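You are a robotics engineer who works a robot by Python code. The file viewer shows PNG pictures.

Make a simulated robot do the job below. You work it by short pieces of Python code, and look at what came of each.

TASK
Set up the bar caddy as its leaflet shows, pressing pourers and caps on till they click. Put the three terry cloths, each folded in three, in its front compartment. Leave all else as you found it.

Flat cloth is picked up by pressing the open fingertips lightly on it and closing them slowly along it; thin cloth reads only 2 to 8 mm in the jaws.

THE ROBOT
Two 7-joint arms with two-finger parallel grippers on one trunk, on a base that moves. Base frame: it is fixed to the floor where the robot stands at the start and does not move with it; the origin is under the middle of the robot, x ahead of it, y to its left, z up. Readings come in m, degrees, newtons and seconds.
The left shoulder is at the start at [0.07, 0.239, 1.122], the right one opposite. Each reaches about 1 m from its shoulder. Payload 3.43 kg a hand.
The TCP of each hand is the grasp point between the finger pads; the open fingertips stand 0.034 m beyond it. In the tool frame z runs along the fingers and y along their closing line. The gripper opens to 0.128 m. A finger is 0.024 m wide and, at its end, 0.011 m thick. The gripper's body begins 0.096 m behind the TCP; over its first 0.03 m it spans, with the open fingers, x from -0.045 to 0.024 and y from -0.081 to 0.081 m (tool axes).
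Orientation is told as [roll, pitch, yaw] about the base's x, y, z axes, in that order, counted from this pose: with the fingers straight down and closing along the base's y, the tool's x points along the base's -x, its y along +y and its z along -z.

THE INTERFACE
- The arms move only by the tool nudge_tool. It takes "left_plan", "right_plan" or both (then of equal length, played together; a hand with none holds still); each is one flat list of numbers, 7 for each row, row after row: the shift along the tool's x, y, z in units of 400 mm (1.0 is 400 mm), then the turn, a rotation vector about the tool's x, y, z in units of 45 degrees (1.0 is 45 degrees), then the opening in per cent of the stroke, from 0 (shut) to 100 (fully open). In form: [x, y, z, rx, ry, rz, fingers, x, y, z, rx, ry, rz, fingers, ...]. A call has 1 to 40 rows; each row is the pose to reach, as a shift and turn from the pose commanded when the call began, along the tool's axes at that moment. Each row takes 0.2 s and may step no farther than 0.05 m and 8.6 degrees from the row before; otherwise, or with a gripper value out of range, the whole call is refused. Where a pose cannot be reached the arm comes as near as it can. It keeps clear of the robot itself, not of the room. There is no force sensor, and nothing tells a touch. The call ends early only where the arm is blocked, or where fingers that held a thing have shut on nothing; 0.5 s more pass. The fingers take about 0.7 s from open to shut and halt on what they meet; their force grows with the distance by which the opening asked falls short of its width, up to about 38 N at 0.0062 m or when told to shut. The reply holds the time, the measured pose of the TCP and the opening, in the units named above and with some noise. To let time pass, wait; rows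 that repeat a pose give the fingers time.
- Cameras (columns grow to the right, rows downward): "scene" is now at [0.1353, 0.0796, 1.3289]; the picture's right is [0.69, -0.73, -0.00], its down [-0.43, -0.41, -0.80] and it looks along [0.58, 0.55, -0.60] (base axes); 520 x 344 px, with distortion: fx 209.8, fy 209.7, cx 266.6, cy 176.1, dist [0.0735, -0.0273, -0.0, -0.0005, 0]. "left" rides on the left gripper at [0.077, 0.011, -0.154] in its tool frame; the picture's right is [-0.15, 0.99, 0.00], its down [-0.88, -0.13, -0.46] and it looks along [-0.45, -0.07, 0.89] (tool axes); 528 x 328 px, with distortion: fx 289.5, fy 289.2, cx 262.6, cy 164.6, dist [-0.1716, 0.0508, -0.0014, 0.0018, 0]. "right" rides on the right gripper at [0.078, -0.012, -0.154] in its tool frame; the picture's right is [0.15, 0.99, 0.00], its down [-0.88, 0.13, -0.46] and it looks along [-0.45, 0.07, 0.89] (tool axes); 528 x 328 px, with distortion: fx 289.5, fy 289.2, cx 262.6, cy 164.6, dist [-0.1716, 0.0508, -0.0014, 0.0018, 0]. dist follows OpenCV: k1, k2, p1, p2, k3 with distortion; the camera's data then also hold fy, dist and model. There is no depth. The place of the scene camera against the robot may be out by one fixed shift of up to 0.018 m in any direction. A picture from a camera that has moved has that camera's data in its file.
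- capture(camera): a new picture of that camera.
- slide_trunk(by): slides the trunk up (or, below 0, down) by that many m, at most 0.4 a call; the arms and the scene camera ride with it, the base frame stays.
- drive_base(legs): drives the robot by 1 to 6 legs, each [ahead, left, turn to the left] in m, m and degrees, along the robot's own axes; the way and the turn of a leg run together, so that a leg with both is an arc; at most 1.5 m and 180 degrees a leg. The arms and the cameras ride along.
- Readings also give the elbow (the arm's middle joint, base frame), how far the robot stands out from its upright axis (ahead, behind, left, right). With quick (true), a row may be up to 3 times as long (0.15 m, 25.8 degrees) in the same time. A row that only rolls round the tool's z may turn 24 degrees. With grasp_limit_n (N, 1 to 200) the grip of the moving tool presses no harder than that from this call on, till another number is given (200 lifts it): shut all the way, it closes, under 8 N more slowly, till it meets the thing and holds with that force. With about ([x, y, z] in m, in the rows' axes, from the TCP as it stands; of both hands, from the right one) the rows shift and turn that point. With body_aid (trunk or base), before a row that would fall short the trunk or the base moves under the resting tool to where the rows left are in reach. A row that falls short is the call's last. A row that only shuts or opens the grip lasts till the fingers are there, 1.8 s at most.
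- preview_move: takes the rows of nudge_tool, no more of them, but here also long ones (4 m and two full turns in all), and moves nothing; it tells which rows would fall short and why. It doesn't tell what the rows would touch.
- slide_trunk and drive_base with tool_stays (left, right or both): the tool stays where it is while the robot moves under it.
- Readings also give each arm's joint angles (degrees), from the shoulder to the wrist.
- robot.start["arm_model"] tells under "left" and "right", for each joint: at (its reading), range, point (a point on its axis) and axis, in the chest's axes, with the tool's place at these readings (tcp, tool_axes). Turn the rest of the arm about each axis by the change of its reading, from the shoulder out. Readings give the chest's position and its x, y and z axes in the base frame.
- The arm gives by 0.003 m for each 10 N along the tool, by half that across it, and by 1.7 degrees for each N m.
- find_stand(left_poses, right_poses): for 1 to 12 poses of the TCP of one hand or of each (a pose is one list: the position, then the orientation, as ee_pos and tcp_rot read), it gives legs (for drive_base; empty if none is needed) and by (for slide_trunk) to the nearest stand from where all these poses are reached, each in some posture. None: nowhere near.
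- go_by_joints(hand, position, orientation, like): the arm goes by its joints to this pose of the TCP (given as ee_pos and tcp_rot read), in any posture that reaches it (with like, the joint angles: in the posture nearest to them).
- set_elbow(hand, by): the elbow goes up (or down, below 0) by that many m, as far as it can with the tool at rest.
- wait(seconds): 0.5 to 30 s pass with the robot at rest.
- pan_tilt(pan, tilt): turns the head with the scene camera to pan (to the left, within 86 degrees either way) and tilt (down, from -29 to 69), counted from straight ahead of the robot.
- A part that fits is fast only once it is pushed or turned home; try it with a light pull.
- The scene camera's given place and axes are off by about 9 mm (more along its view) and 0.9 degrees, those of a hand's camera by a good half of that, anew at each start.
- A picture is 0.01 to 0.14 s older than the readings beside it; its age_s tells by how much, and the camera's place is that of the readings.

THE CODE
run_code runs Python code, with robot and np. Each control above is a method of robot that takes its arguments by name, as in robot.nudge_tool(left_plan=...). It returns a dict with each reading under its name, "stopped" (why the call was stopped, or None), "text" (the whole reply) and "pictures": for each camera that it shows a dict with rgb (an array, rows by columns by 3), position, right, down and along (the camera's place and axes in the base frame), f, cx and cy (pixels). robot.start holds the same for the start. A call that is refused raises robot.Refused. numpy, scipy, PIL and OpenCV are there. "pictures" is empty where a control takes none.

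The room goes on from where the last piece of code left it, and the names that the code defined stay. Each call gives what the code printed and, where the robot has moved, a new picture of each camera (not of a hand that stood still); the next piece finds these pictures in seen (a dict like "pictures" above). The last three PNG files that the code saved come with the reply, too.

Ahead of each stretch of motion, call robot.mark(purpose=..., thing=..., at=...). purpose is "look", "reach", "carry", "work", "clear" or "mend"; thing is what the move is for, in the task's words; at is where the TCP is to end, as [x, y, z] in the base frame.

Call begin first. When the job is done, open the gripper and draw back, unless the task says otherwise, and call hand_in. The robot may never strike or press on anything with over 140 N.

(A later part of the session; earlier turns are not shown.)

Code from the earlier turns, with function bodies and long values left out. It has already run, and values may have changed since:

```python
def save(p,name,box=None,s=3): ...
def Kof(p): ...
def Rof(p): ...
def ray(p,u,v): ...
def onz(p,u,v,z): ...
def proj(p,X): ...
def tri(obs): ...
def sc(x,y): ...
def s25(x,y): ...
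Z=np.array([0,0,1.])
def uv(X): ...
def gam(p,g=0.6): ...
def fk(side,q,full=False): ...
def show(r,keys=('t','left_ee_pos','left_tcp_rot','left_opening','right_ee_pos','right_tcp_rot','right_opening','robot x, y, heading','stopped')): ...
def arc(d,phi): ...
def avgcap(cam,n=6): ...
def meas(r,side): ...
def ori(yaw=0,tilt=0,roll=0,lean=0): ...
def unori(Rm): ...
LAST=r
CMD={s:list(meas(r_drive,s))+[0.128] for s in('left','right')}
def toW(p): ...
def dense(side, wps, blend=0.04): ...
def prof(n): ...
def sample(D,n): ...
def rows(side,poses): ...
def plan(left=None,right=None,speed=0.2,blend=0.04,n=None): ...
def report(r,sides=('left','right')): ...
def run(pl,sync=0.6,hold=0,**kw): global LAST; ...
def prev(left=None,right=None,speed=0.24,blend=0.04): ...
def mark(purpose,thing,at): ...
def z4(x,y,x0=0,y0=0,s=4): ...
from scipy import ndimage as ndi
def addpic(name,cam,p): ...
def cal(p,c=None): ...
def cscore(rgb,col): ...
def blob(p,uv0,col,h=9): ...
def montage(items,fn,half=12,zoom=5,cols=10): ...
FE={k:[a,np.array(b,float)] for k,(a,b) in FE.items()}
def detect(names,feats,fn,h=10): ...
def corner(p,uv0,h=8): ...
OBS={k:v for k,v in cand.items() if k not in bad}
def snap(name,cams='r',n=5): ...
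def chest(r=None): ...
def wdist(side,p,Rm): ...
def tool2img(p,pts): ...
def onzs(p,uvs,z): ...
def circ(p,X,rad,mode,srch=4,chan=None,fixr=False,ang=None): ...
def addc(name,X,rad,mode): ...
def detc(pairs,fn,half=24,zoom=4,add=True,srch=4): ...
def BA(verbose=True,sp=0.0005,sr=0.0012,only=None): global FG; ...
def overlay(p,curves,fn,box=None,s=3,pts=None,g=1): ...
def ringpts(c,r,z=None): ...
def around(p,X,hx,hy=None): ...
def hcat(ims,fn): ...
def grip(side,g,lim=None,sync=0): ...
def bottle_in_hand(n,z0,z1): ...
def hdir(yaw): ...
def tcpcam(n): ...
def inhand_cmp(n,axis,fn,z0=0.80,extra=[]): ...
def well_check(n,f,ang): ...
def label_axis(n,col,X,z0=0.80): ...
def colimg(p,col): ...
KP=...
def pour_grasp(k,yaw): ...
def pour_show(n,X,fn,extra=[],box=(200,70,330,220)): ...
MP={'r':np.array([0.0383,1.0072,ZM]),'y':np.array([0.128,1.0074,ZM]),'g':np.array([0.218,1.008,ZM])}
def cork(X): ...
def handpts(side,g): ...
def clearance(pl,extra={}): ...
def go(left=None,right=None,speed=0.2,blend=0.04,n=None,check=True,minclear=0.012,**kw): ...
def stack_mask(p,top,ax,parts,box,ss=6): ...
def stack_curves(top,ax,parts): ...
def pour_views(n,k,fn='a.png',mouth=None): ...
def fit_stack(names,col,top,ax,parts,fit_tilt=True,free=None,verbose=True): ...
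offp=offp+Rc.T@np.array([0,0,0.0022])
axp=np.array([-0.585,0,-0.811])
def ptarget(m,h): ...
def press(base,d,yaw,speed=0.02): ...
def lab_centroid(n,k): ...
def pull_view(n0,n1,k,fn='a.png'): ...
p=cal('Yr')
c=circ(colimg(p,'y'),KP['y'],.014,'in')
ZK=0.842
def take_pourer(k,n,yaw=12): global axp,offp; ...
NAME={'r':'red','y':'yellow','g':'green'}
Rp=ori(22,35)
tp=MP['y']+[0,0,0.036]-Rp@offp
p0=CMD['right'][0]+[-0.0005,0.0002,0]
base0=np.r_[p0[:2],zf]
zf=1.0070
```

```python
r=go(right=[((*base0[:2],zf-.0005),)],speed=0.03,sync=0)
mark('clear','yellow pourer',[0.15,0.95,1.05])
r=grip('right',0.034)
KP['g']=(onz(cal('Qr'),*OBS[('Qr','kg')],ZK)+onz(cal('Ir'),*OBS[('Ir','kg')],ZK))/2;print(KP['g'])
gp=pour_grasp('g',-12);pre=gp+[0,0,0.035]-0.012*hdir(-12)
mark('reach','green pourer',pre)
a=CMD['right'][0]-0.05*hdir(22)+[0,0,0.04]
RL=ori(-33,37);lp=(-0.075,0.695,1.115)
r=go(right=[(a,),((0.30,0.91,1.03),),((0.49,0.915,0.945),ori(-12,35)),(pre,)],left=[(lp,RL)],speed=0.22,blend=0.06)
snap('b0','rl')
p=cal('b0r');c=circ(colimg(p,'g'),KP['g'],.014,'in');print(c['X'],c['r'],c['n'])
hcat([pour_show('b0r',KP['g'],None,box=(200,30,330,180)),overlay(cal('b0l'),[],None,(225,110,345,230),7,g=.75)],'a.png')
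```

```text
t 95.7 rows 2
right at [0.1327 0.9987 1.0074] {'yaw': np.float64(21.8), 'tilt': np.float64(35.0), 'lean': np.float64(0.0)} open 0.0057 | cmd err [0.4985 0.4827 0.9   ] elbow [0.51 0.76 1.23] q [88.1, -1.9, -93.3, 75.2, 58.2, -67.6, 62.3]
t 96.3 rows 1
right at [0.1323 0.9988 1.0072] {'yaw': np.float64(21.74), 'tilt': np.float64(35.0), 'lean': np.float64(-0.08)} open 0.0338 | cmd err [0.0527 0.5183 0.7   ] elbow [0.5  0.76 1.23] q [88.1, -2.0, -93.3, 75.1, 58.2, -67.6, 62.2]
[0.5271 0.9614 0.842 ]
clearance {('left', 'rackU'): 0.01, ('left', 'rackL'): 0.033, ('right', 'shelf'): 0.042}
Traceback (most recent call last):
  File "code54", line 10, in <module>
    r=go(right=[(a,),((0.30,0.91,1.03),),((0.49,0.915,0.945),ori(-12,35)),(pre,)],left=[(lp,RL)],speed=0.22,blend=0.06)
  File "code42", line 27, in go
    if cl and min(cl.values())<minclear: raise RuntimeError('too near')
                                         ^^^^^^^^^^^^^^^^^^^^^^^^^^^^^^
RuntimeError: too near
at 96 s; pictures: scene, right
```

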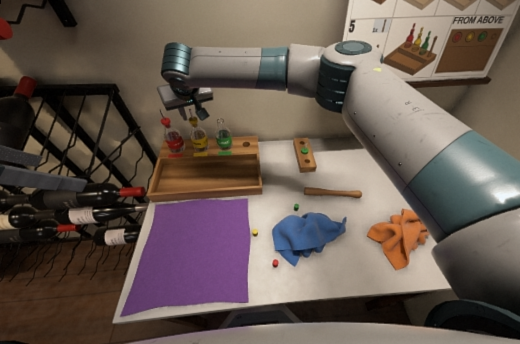

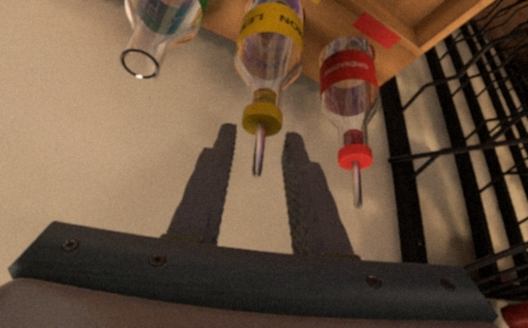

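```python
lp=(-0.085,0.685,1.11)
print(clearance({'left':[(np.array(lp),RL,0.128)]}))
r=go(right=[(a,),((0.30,0.91,1.03),),((0.49,0.915,0.945),ori(-12,35)),(pre,)],left=[(lp,RL)],speed=0.22,blend=0.06,minclear=0.008)
snap('b0','rl')
p=cal('b0r');c=circ(colimg(p,'g'),KP['g'],.014,'in');print(c['X'],c['r'],c['n'])
hcat([pour_show('b0r',KP['g'],None,box=(200,30,330,180)),overlay(cal('b0l'),[],None,(225,110,345,230),7,g=.75)],'a.png')
```

```text
{('left', 'rackU'): 0.031, ('left', 'rackL'): 0.046}
clearance {('left', 'rackU'): 0.01, ('left', 'rackL'): 0.033, ('right', 'shelf'): 0.042}
t 99.6 rows 14
left at [-0.0843  0.6847  1.1095] {'yaw': np.float64(-33.16), 'tilt': np.float64(37.0), 'lean': np.float64(-0.08)} open 0.1279 | cmd err [ 0.679  -0.3323 -0.5   ] elbow [-0.34  0.28  1.35] q [39.3, 109.6, -38.7, 140.9, 97.0, -42.8, 6.9]
right at [0.5234 0.9397 0.9143] {'yaw': np.float64(-11.87), 'tilt': np.float64(35.0), 'lean': np.float64(-0.25)} open 0.0338 | cmd err [ 0.7876 -0.5095  0.8   ] elbow [0.8  0.68 1.18] q [80.9, 39.7, -98.8, 111.3, 42.1, -78.2, 92.0]
[0.5267 0.9623 0.842 ] 0.014175373748881719 65
at 100 s; pictures: scene, right, left, a.png
```

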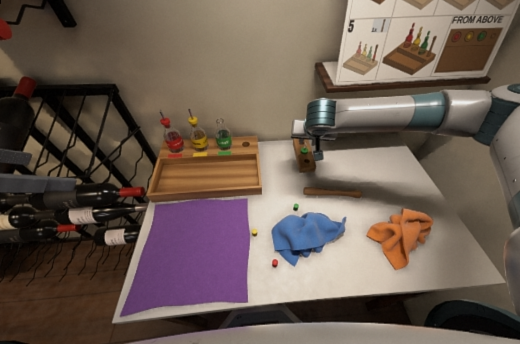

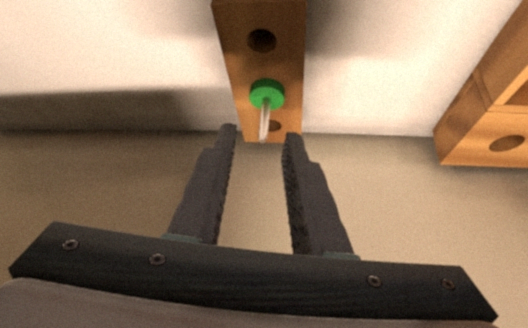

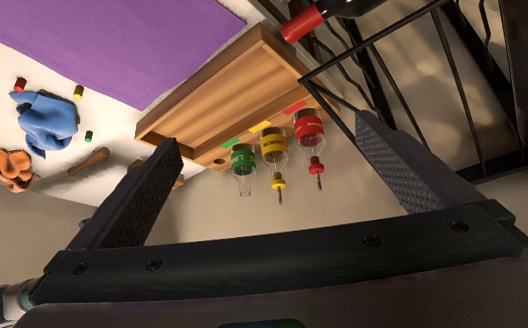

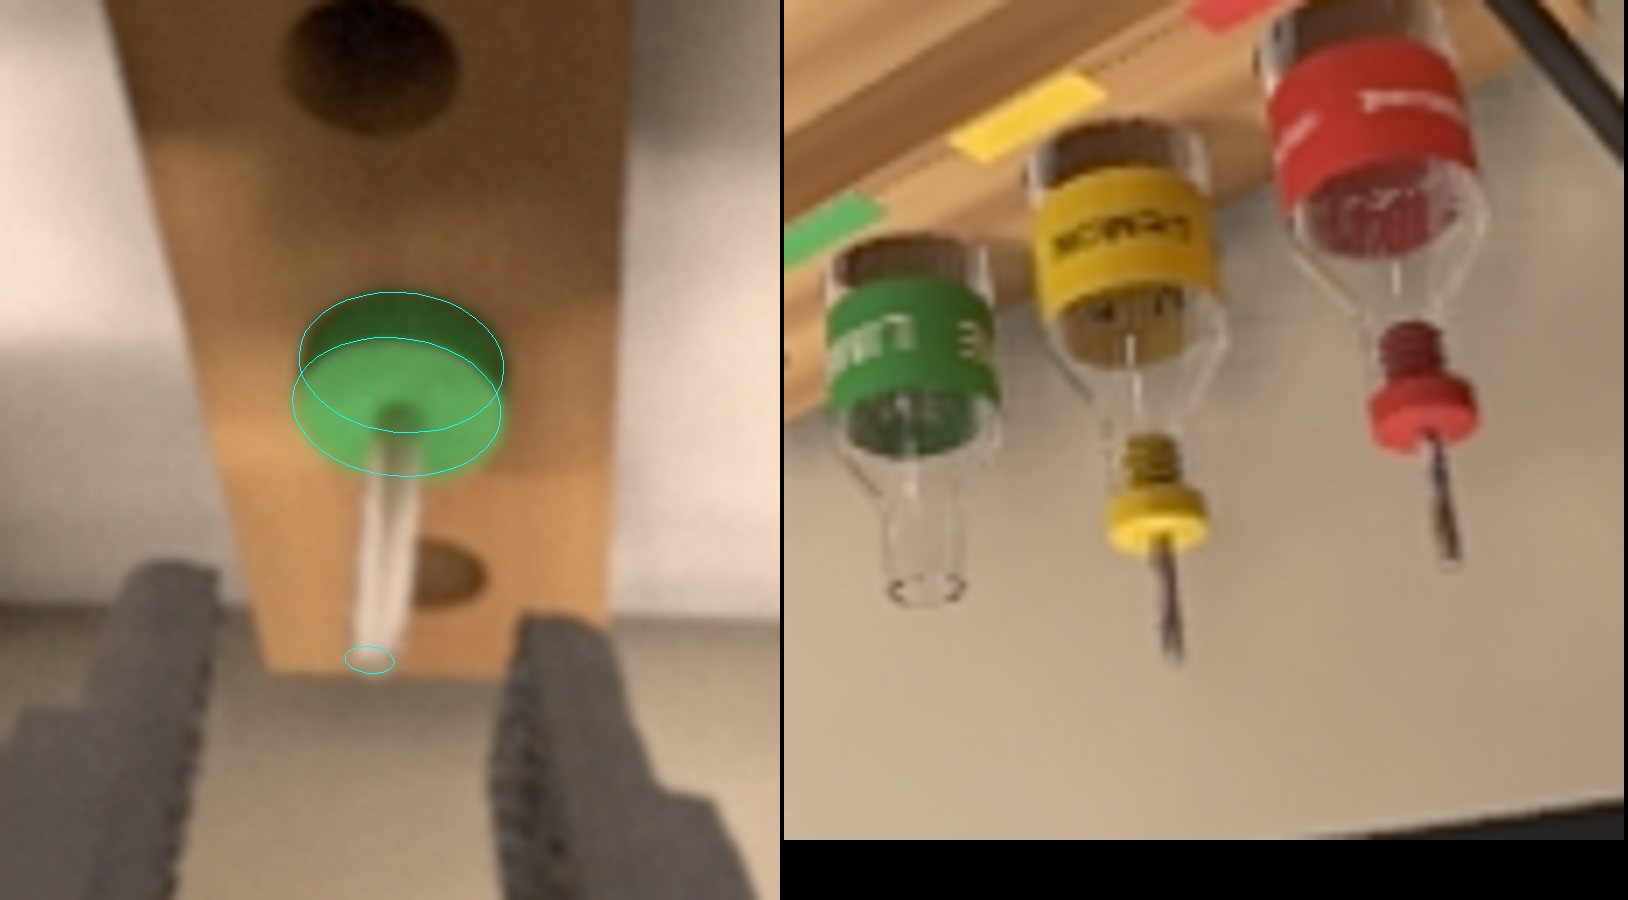

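```python
KP['g']=np.array([0.5268,0.9617,ZK])
c=circ(cal('a1r'),MP['g'],.0115,'ridge');c_2=circ(cal('a2r'),MP['g'],.0115,'ridge');c3=circ(cal('b0l'),MP['g'],.0115,'ridge',srch=3)
mgn,e=tri([(cal('a1r'),*c['uv']),(cal('a2r'),*c_2['uv']),(cal('b0l'),*c3['uv'])]);print(mgn,e,c['X'],c_2['X'],c3['X'])
MP['g']=onz(cal('a2r'),*c_2['uv'],0.9608);print(MP['g'])
take_pourer('g','b1',-12)
Rp=ori(15,35);tp=MP['g']+[0,0,0.036]-Rp@offp
mark('carry','green pourer',tp);p0=CMD['right'][0]
r=go(right=[(p0+[0,0,0.042],),((0.43,0.935,0.965),ori(-5,35)),((0.31,0.97,1.05),ori(8,35)),((tp[0]+0.02,tp[1]-0.003,1.05),Rp),(tp,)],speed=0.2,blend=0.015)
snap('b2','rl')
X,ax=pour_views('b2','g')
```

```text
[0.2179 1.0049 0.962 ] [0.0002, 0.0001, 0.0] [0.2181 1.0074 0.9596] [0.2183 1.0076 0.9596] [0.2221 1.0096 0.9596]
[0.2182 1.0062 0.9608]
t 100.8 rows 4
right at [0.5251 0.9533 0.8793] {'yaw': np.float64(-11.79), 'tilt': np.float64(34.9), 'lean': np.float64(0.16)} open 0.0307 | cmd err [0.3303 0.6167 0.8   ] elbow [0.79 0.68 1.16] q [77.5, 38.7, -99.0, 106.6, 39.3, -74.5, 91.2]
collar [0.5264 0.9613 0.842 ] 64 in hand [0.0148 0.0005 0.0353]
t 101.4 rows 1
right at [0.525  0.9534 0.8793] {'yaw': np.float64(-12.34), 'tilt': np.float64(34.9), 'lean': np.float64(0.08)} open 0.0057 | cmd err [0.0019 0.302  0.32  ] elbow [0.79 0.68 1.16] q [77.5, 38.5, -99.0, 106.5, 39.4, -74.9, 91.6]
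clearance {('right', 'shelf'): 0.032, ('right', 'leaflet'): 0.048}
t 104.5 rows 13
right at [0.2205 0.9999 1.034 ] {'yaw': np.float64(14.87), 'tilt': np.float64(35.1), 'lean': np.float64(0.25)} open 0.0057 | cmd err [ 0.2134  1.5975 -0.1865] elbow [0.58 0.76 1.24] q [90.3, 8.1, -92.1, 86.3, 58.0, -72.8, 68.6]
collar [0.2181 1.0072 0.9966] axis [ 0.0032 -0.0024  1.    ]
at 105 s; pictures: scene, right, a.png
```

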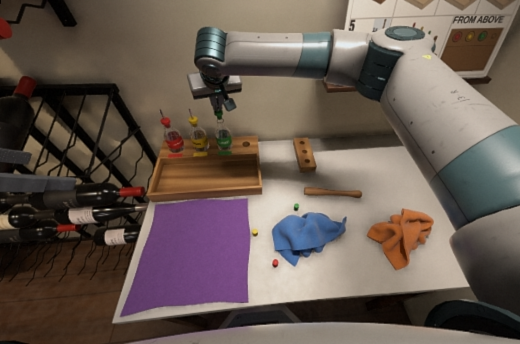

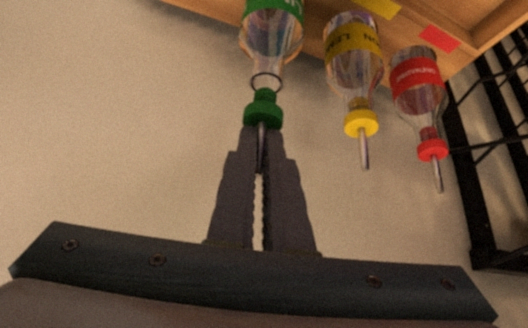

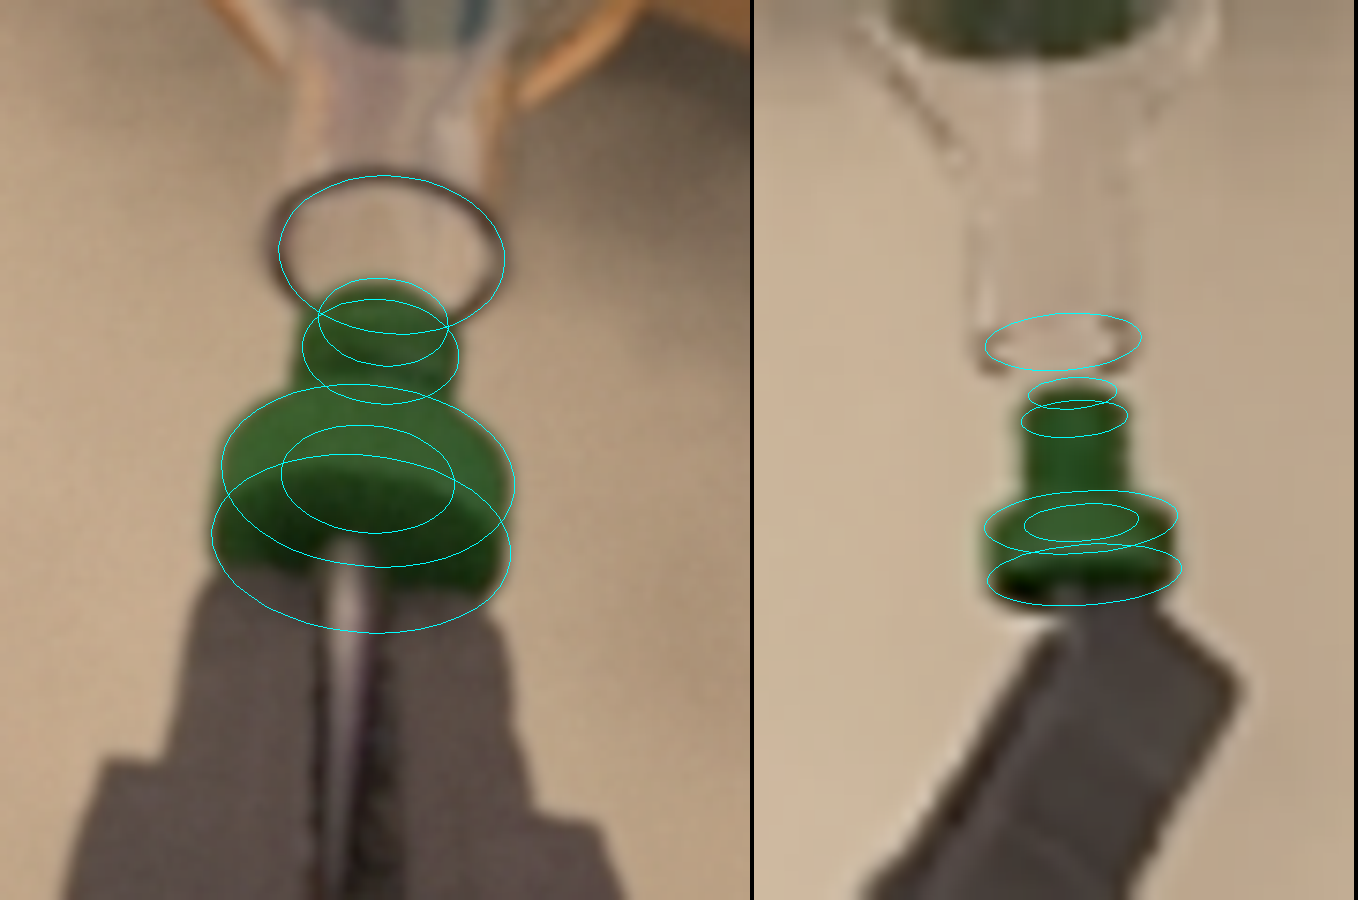

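```python
p0=CMD['right'][0]+[0.0002,-0.0006,0];zf=p0[2]-(0.9971-0.9702);base0=np.r_[p0[:2],zf];print(zf)
mark('work','green pourer',base0)
r=press(base0,0.008,15,speed=0.03)
snap('b3','rl');X,ax=pour_views('b3','g','b.png')
zf=meas(LAST,'right')[0][2]
assert abs(X[2]-0.970)<0.002
r=go(right=[((*base0[:2],zf+.006),)],speed=0.03,sync=0)
snap('b4','rl');pull_view('b3','b4','g')
```

```text
1.0071745917798665
t 106.8 rows 10
right at [0.2206 0.999  1.0075] {'yaw': np.float64(14.96), 'tilt': np.float64(35.0), 'lean': np.float64(0.08)} open 0.0057 | cmd err [ 0.5961 -1.7568  8.3254] elbow [0.58 0.76 1.22] q [87.8, 7.8, -92.9, 85.5, 55.7, -71.6, 68.8]
collar [0.2183 1.0062 0.9701] axis [-0.0001 -0.0022  1.    ]
t 108.1 rows 4
right at [0.221  0.9987 1.0129] {'yaw': np.float64(14.96), 'tilt': np.float64(34.9), 'lean': np.float64(0.08)} open 0.0057 | cmd err [ 0.3724  0.0337 -0.6   ] elbow [0.58 0.76 1.23] q [88.8, 8.0, -93.1, 86.3, 56.5, -71.9, 69.3]
label px [243.1526 157.9758] [242.5532 160.3385] expected per mm [0.026  0.3813]
at 108 s; pictures: scene, right, b.png, a.png
```

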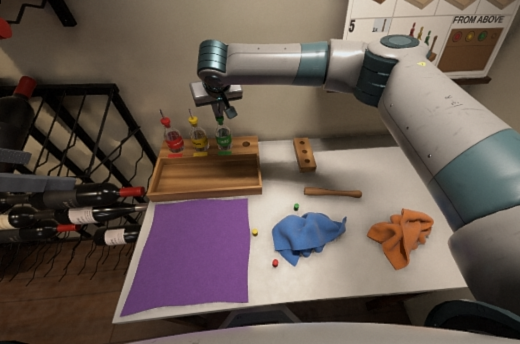

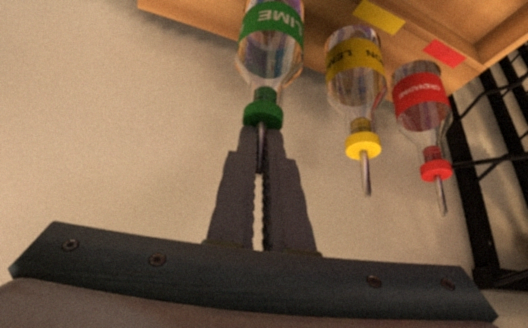

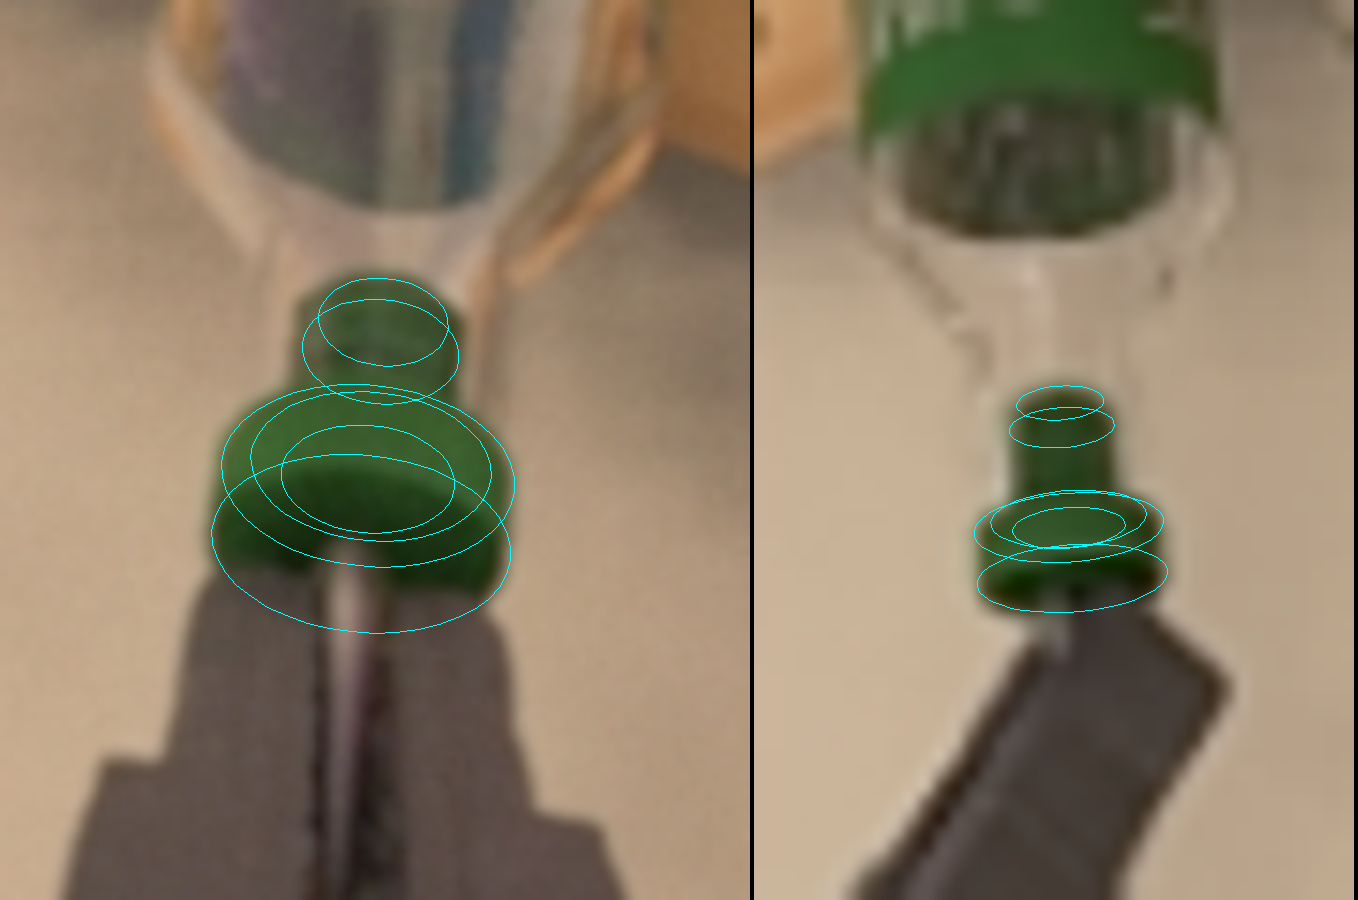

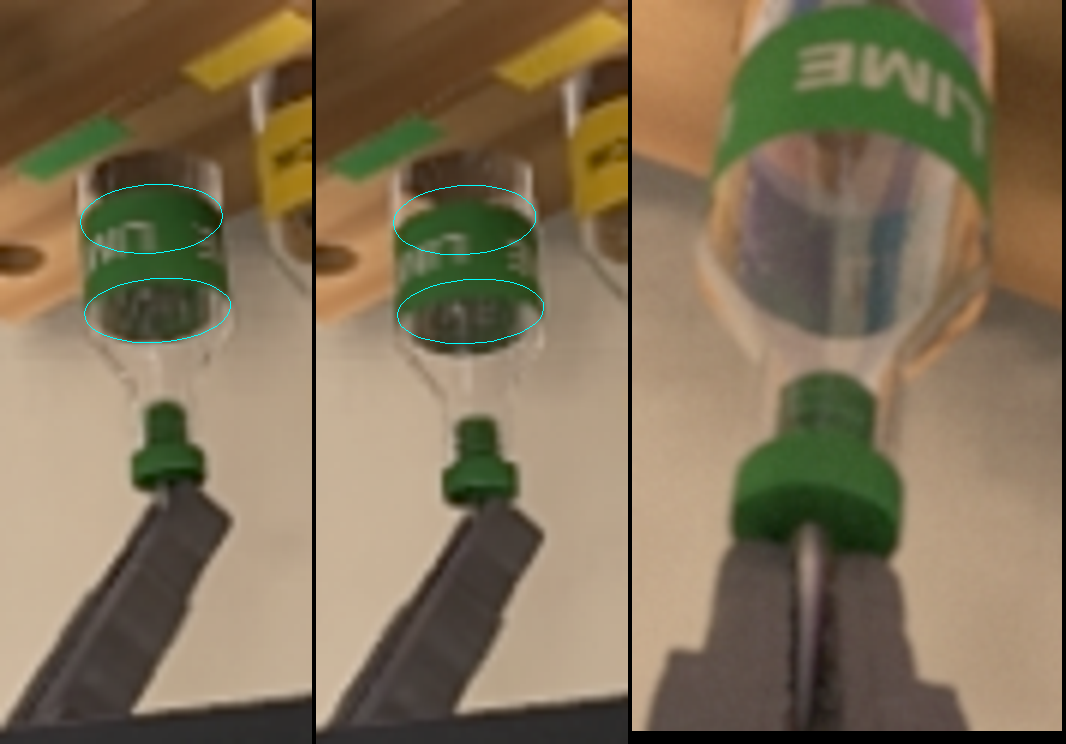

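```python
r=go(right=[((*base0[:2],zf-.0007),)],speed=0.03,sync=0)
mark('clear','green pourer',[0.24,0.94,1.05])
r=grip('right',0.034)
snap('b5','rl')
ims=[]
for n,k in(('Er','y'),('Er','g'),('Nr','g'),('Nr','r'),('b5l','r'),('b5l','y')):
    X=FE['tc'+k][1];p=cal(n);h=0.022*p['f']/np.linalg.norm(X-p['position'])
    ims.append(overlay(p,[ringpts(X,.0075),ringpts(X,.0075,.80)],None,around(p,X-[0,0,.01],int(h*.75),int(h)),150/int(h),g=.8))
hcat(ims,'a.png')
SP={k:MP[k]*[1,1,0]+[0,0,1.010] for k in 'ryg'}
cv=[];
for k in 'ryg': cv+=[ringpts(SP[k],.003),ringpts(SP[k],.014,.970)]
hcat([overlay(cal('b5r'),cv,None,(235,100,465,230),4,g=.75),overlay(cal('b5l'),cv,None,(232,155,332,220),7,g=.75)],'b.png')
```

```text
t 109.1 rows 2
right at [0.2207 0.9986 1.0075] {'yaw': np.float64(14.96), 'tilt': np.float64(35.1), 'lean': np.float64(0.08)} open 0.0057 | cmd err [ 0.0942 -0.0787  0.7   ] elbow [0.58 0.76 1.23] q [88.3, 8.1, -93.3, 86.3, 55.7, -71.6, 69.6]
t 109.7 rows 1
right at [0.2207 0.9987 1.0064] {'yaw': np.float64(14.96), 'tilt': np.float64(35.1), 'lean': np.float64(0.08)} open 0.0338 | cmd err [ 0.0568  0.014  -0.4   ] elbow [0.58 0.76 1.22] q [88.2, 8.0, -93.3, 86.2, 55.7, -71.5, 69.5]
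at 110 s; pictures: scene, right, a.png, b.png
```

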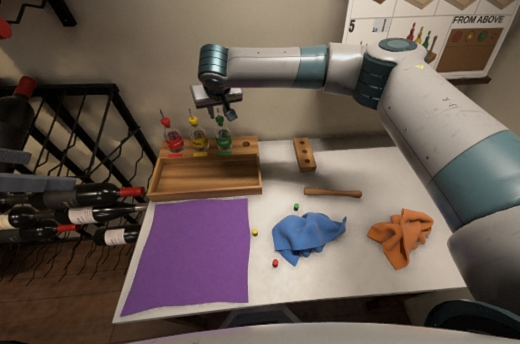

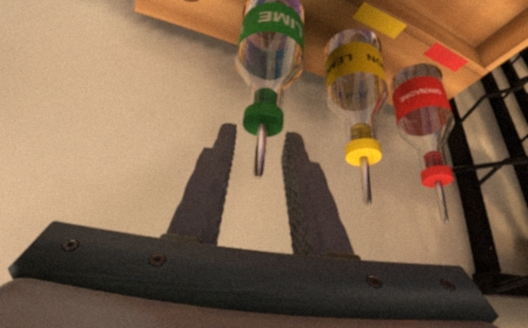

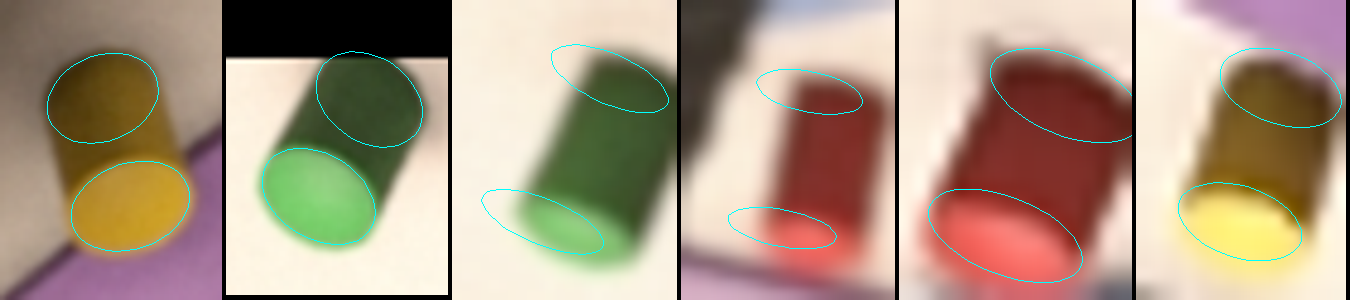

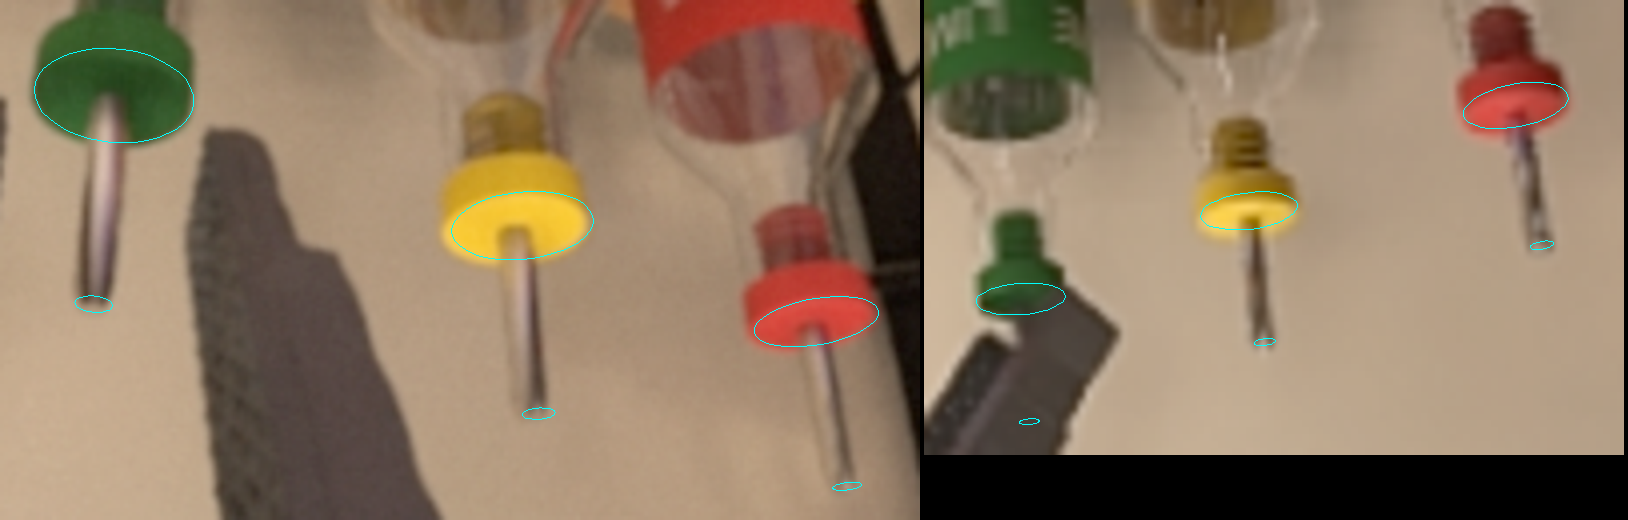

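```python
ZC=0.822
CP={k:np.r_[FE['tc'+k][1][:2],ZC] for k in 'ryg'}
def cap_grasp(k,yaw): return np.r_[CP[k][:2],0.8395]-0.0095*hdir(yaw)
yawc=108;gp=cap_grasp('r',yawc);pre=gp+[0,0,0.04]-0.006*hdir(yawc)
print(wdist('right',pre,ori(yawc,35)))
a=CMD['right'][0]-0.05*hdir(15)+[0,0,0.035]
mark('reach','red cap',pre)
r=go(right=[(a,),((0.33,0.74,0.99),ori(65,35)),(pre+[0,0.02,0.03],ori(yawc,35)),(pre,None,0.032)],speed=0.24,blend=0.06)
snap('c0','rls')
def cap_meas(n,k):
    p=cal(n);c=circ(colimg(p,k),CP[k],.0075,'in',srch=7);c=circ(colimg(p,k),c['X'],.0075,'in',srch=3);print('cap top',c['X'],c['r'],c['n'])
    overlay(p,[ringpts(c['X'],.0075),ringpts(c['X'],.0075,.8)],'a.png',(190,40,340,190),6,g=.8);return c
c=cap_meas('c0r','r')
```

```text
0.32363831815452687
t 113.6 rows 17
right at [0.382  0.5668 0.8807] {'yaw': np.float64(107.94), 'tilt': np.float64(35.0), 'lean': np.float64(-0.08)} open 0.0338 | cmd err [-0.5922 -0.1174  1.2   ] elbow [0.83 0.65 1.17] q [80.8, 44.6, -116.9, 142.4, 63.0, -41.0, -7.4]
cap top [0.3682 0.5588 0.822 ] 0.0076284838634589364 52
at 114 s; pictures: scene, right, a.png
```

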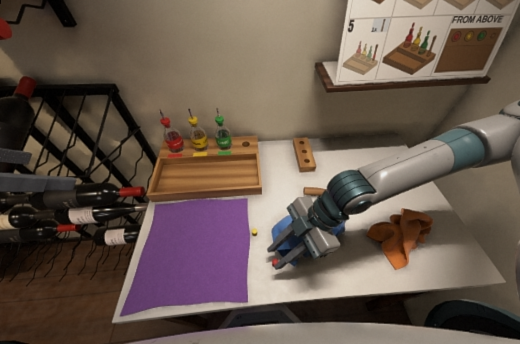

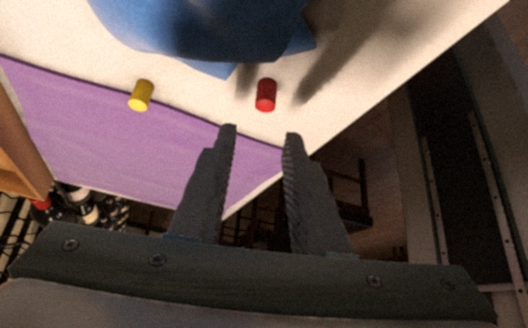

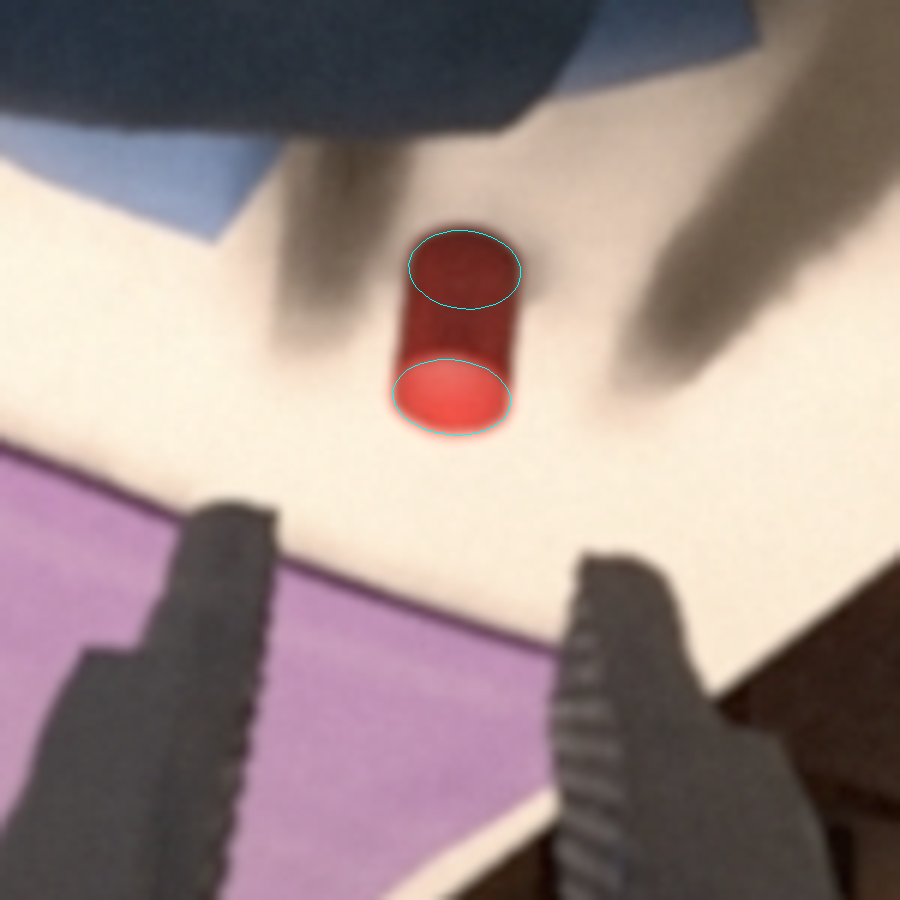

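```python
def servo_to(n,target_cam):
    return CMD['right'][0]+np.array(target_cam)-tcpcam(n)[0]
print(tcpcam('c0r')[0],CMD['right'][0])
CP['r']=c['X'].copy();gp=servo_to('c0r',cap_grasp('r',yawc))
mark('reach','red cap',gp)
r=go(right=[(gp+[0,0,0.022],None,0.028),(gp,)],speed=0.07,sync=0)
snap('c1','r');c=cap_meas('c1r','r')
tc,Rc=tcpcam('c1r');offc=Rc.T@(c['X']-tc);print(offc,tc)
print(tri([(cal('c0r'),*proj(cal('c0r'),CP['r'])[0]),(cal('c1r'),*c['uv'])]))
```

```text
[0.3831 0.5646 0.8809] [0.3822 0.5668 0.8802]
t 115.1 rows 6
right at [0.3765 0.5634 0.8389] {'yaw': np.float64(108.06), 'tilt': np.float64(35.0), 'lean': np.float64(0.08)} open 0.0278 | cmd err [ 0.1057 -0.66    0.0796] elbow [0.82 0.65 1.14] q [75.1, 43.1, -117.8, 138.6, 57.6, -40.2, -7.6]
cap top [0.3682 0.5592 0.822 ] 0.007649199371297471 50
[ 0.0019 -0.0009  0.0194] [0.3776 0.5613 0.8389]
(array([0.3677, 0.5588, 0.8216]), [0.0001, 0.0001])
at 115 s; pictures: scene, right, a.png
```

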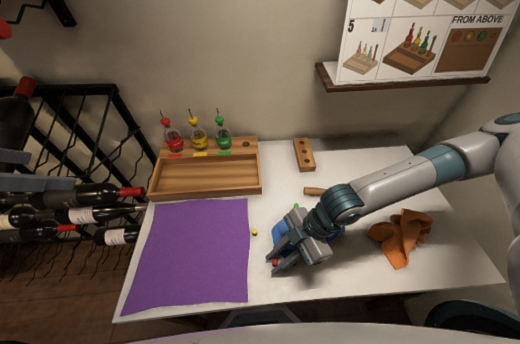

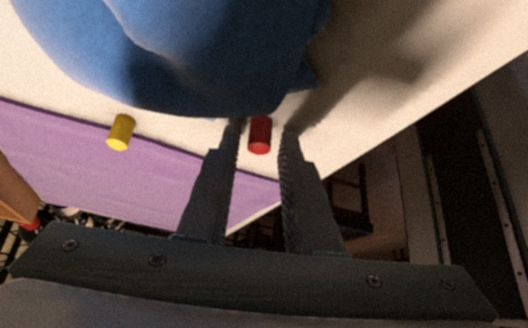

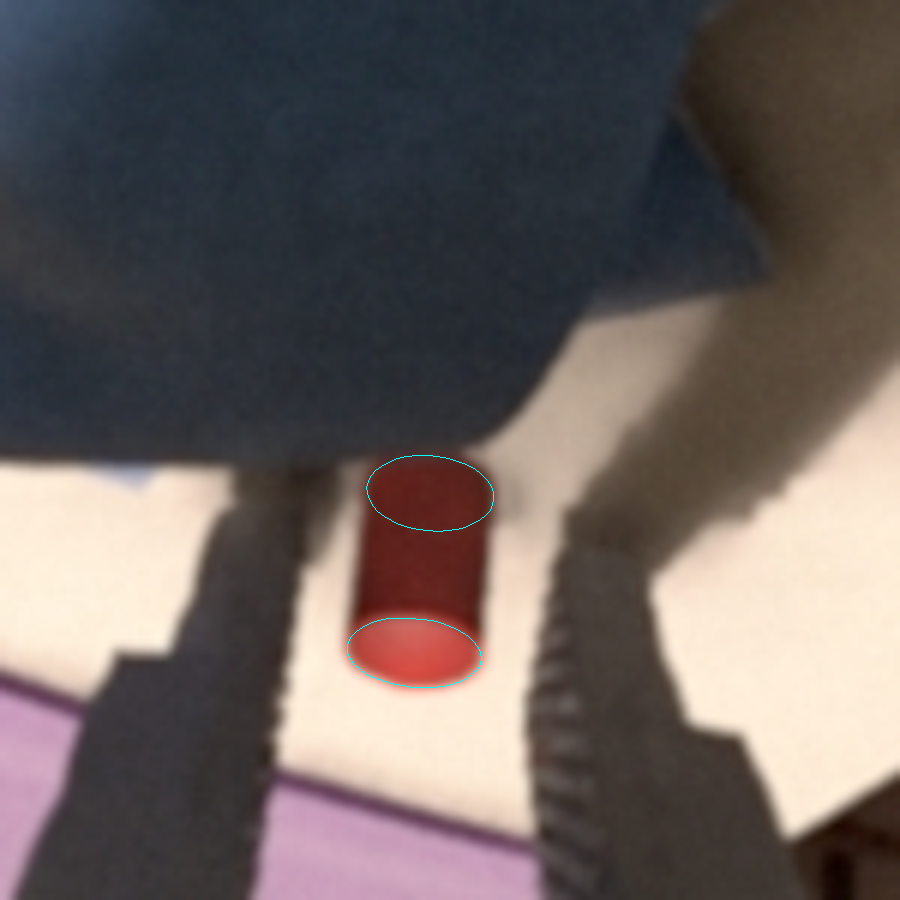

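```python
r=grip('right',0,200)
assert 0.012<r['right_opening']<0.017
offc[1]=0;axc=Rc.T@Z
SP['r']=np.array([0.0395,1.0060,1.010]);Rp=ori(33,35);tp=SP['r']+[0,0,0.030]-Rp@offc
mark('carry','red cap',tp);p0=CMD['right'][0]
r=go(right=[(p0+[0,0.008,0.05],),((0.30,0.75,1.0),ori(70,35)),((tp[0]+0.03,tp[1]-0.04,1.075),Rp),(tp+[0,0,0.012],),(tp,)],speed=0.22,blend=0.04)
snap('c2','rl',8)
CAPS=[(.0075,0,.0075,.022)]
def cap_views(n,k,fn='a.png',top=None,tip=None):
    tc,Rc=tcpcam(n+'r');X=tc+Rc@offc if top is None else top;ax=Rc@axc;tip=SP[k] if tip is None else tip;print('cap top',X,'axis',ax)
    cv=stack_curves(X,ax,CAPS)+[ringpts(tip,.0028),ringpts(tip,.014,.970)]
    hcat([overlay(cal(n+'r'),cv,None,(230,60,300,170),8.5,g=.7),overlay(cal(n+'l'),cv,None,around(cal(n+'l'),X-[0,0,.035],18,28),16.5,g=.7)],fn)
    return X
X=cap_views('c2','r')
```

```text
t 116.2 rows 1
right at [0.3761 0.5641 0.8386] {'yaw': np.float64(108.01), 'tilt': np.float64(34.9), 'lean': np.float64(0.16)} open 0.0149 | cmd err [-0.2867  0.0443 -0.2204] elbow [0.82 0.65 1.14] q [75.2, 43.0, -117.8, 138.4, 57.9, -40.1, -7.7]
clearance {('right', 'rackU'): 0.025}
t 120.3 rows 18
right at [0.0443 0.9986 1.0551] {'yaw': np.float64(32.79), 'tilt': np.float64(34.8), 'lean': np.float64(-0.16)} open 0.0149 | cmd err [-0.3799  0.6582 -1.8315] elbow [0.43 0.75 1.25] q [92.0, -12.2, -91.1, 60.1, 68.4, -63.3, 45.0]
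cap top [0.0392 1.0055 1.038 ] axis [-0.0054  0.0004  1.    ]
at 120 s; pictures: scene, right, a.png
```

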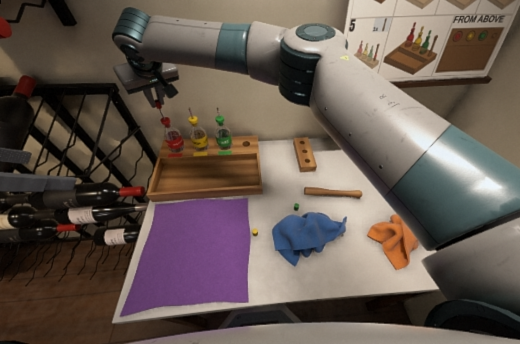

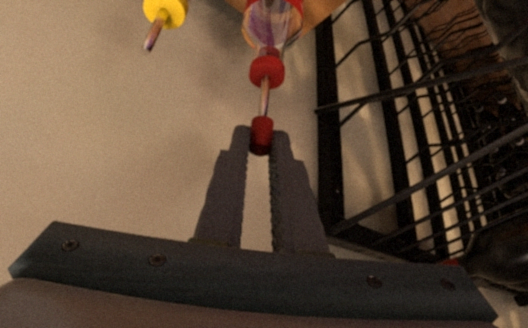

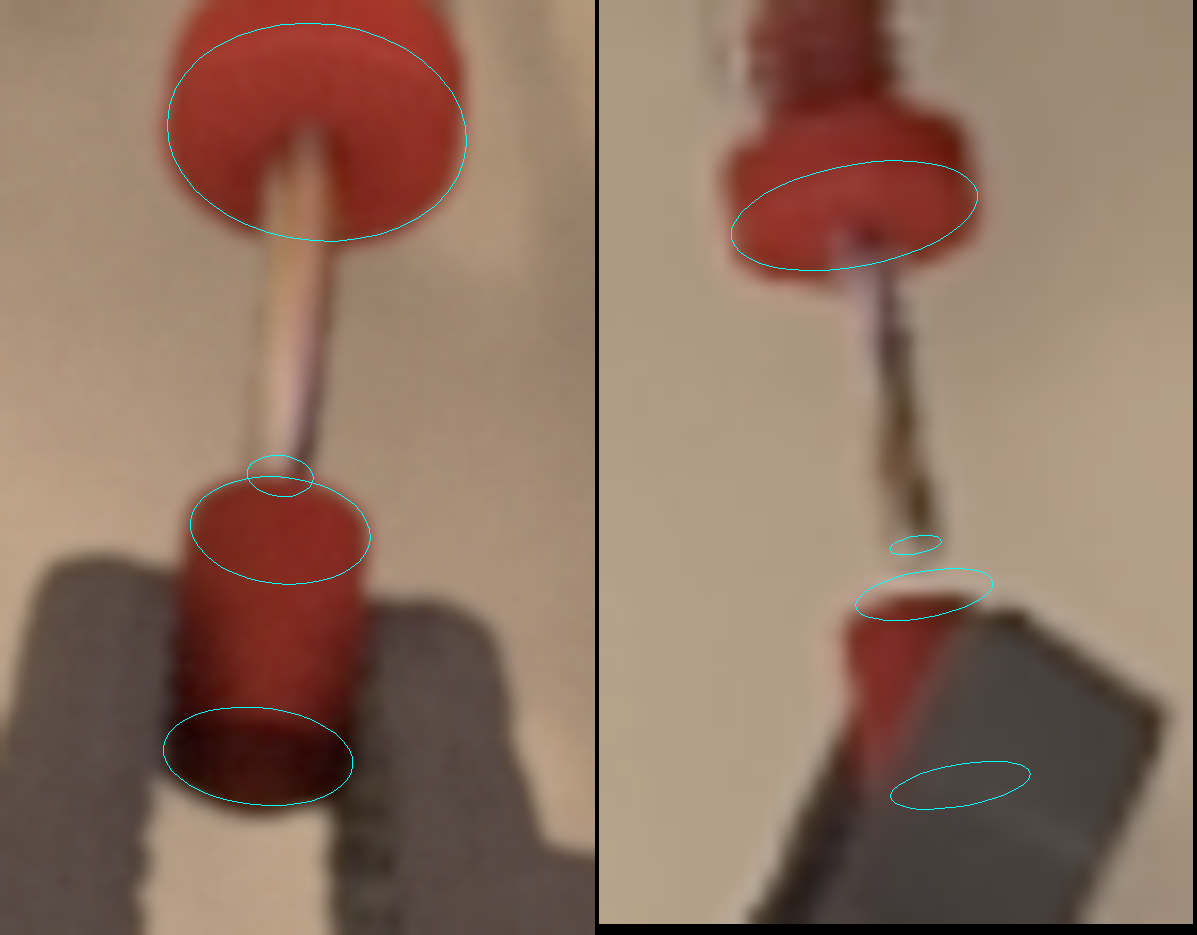

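```python
def edges(n,X,rad,hs=(0,)):
    # silhouette edges of an upright cylinder across the view, in m from X (plus = picture's left-hand normal)
    p=cal(n);d=X-p['position'];nrm=np.array([d[1],-d[0],0]);nrm/=np.linalg.norm(nrm)
    px=np.linalg.norm(d)/p['f'];s=np.arange(-rad-5*px,rad+5*px,0.00005);out=[]
    x=p['rgb'].astype(float)
    for h in hs:
        q=proj(p,X+[0,0,h]+np.outer(s,nrm));v=np.stack([ndi.map_coordinates(x[...,i],[q[:,1],q[:,0]],order=3) for i in range(3)],1)
        e=[]
        for sg in(-1,1):
            o=v[np.abs(s-sg*(rad+4*px))<px*.7].mean(0);i_=v[np.abs(s-sg*(rad-min(2.6*px,rad*.6)))<px*.5].mean(0)
            a=(v-o)@(i_-o)/((i_-o)@(i_-o));m=(sg*s>0);ss=s[m][::-sg];aa=a[m][::-sg];j=np.argmax(aa>.5);e.append(ss[j])
        out.append(e)
    return nrm,np.array(out)*1000
def cap_align(n,k,X):
    res=[]
    for c in 'rl':
        nr,ec=edges(n+c,np.r_[SP[k][:2],0.966],.014,(-.001,0,.001));nr2,ek=edges(n+c,X-[0,0,.0185],.0075,(-.001,0,.001,.002))
        print(c,'normal',nr,'collar edges',ec.mean(0),'cap edges',ek.round(2).tolist());res.append((nr,ec.mean(0),ek))
    return res
res=cap_align('c2','r',X)
```

```text
r normal [0.8057 0.5924 0.    ] collar edges [-13.6511  14.3656] cap edges [[-7.38, 8.07], [-7.33, 8.02], [-7.28, 8.02], [-7.38, 7.92]]
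l normal [ 0.9004 -0.4351  0.    ] collar edges [-14.3375  13.8625] cap edges [[-5.48, 9.22], [-9.73, 9.47], [-10.88, 9.57], [-11.63, 9.67]]
at 120 s; pictures: none, as the robot has not moved
```

```python
def solve_align(res,half=7.6):
    (n1,c1,k1),(n2,c2_,k2)=res
    b=[k1.mean()-c1.mean(),np.median(k2[:,1])-half-c2_.mean()];d=np.linalg.solve(np.array([n1[:2],n2[:2]]),b);print('cap minus spout, mm',d);return np.r_[d,0]*1e-3
d=solve_align(res)*0.9
tc,Rc=tcpcam('c2r');offc=offc+Rc.T@(d+[0,0,0.0012])
p0=CMD['right'][0]-d;capz=(tc+Rc@offc)[2];print(capz)
mark('work','red cap',p0-[0,0,0.012])
r=go(right=[(p0-[0,0,0.002],),(p0-[0,0,0.013],)],speed=0.02,blend=0.001,sync=0)
snap('c3','rl',8);X=cap_views('c3','r');res=cap_align('c3','r',X);solve_align(res)
```

```text
cap minus spout, mm [ 1.4329 -1.9849]
1.0392245514577185
clearance {('right', 'rackU'): 0.028}
t 122.3 rows 6
right at [0.0425 1.0009 1.0418] {'yaw': np.float64(32.84), 'tilt': np.float64(34.7), 'lean': np.float64(-0.08)} open 0.0149 | cmd err [-0.7457  0.7358 -1.0326] elbow [0.43 0.75 1.25] q [91.9, -12.7, -92.9, 59.0, 69.3, -61.6, 45.0]
cap top [0.0387 1.006  1.0261] axis [-0.0056  0.0016  1.    ]
r normal [0.8052 0.593  0.    ] collar edges [-13.5229  14.4605] cap edges [[-7.33, 8.02], [-7.23, 7.97], [-7.18, 7.92], [-7.23, 7.82]]
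l normal [ 0.9001 -0.4356  0.    ] collar edges [-14.087   14.4297] cap edges [[-12.41, 7.49], [-13.16, 7.54], [-13.71, 7.69], [-14.26, 7.79]]
cap minus spout, mm [-0.166   0.0101]
at 122 s; pictures: scene, right, a.png
```

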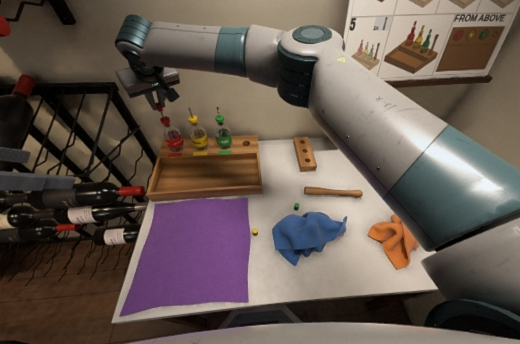

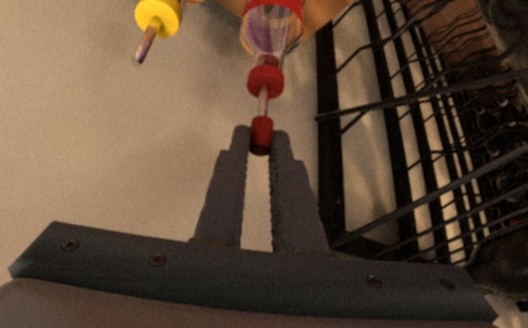

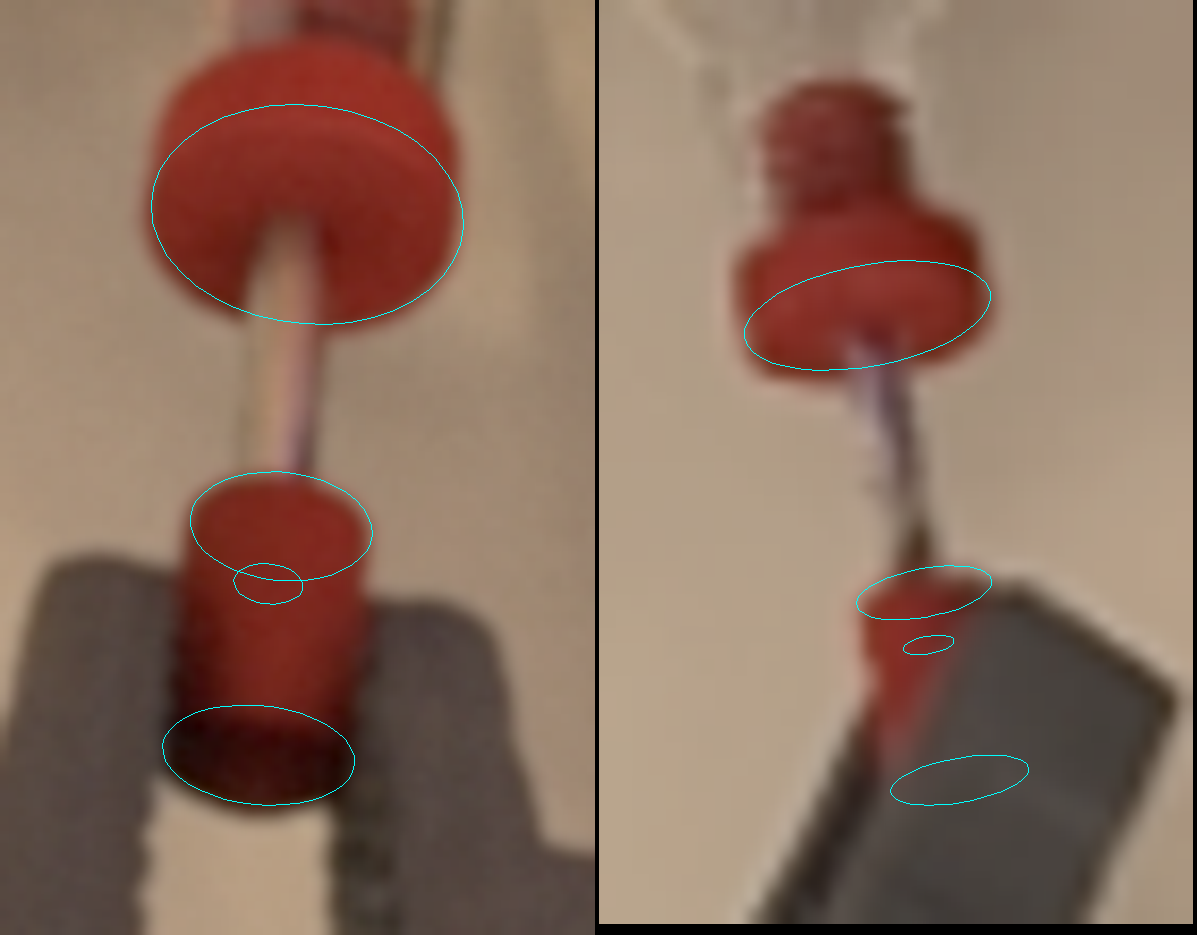

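```python
p0=CMD['right'][0].copy();base0=p0-[0,0,0.013]
mark('work','red cap',base0)
r=press(base0,0.006,33,speed=0.025)
snap('c4','rl',6);X=cap_views('c4','r')
```

```text
clearance {('right', 'rackU'): 0.031}
t 124.0 rows 8
right at [0.043  1.0016 1.0294] {'yaw': np.float64(32.84), 'tilt': np.float64(35.0), 'lean': np.float64(-0.08)} open 0.0149 | cmd err [0.7285 0.0477 5.5674] elbow [0.43 0.74 1.24] q [90.6, -12.8, -93.3, 58.7, 68.2, -60.7, 45.0]
cap top [0.039  1.0067 1.0136] axis [-0.0026 -0.0022  1.    ]
at 124 s; pictures: scene, right, a.png
```

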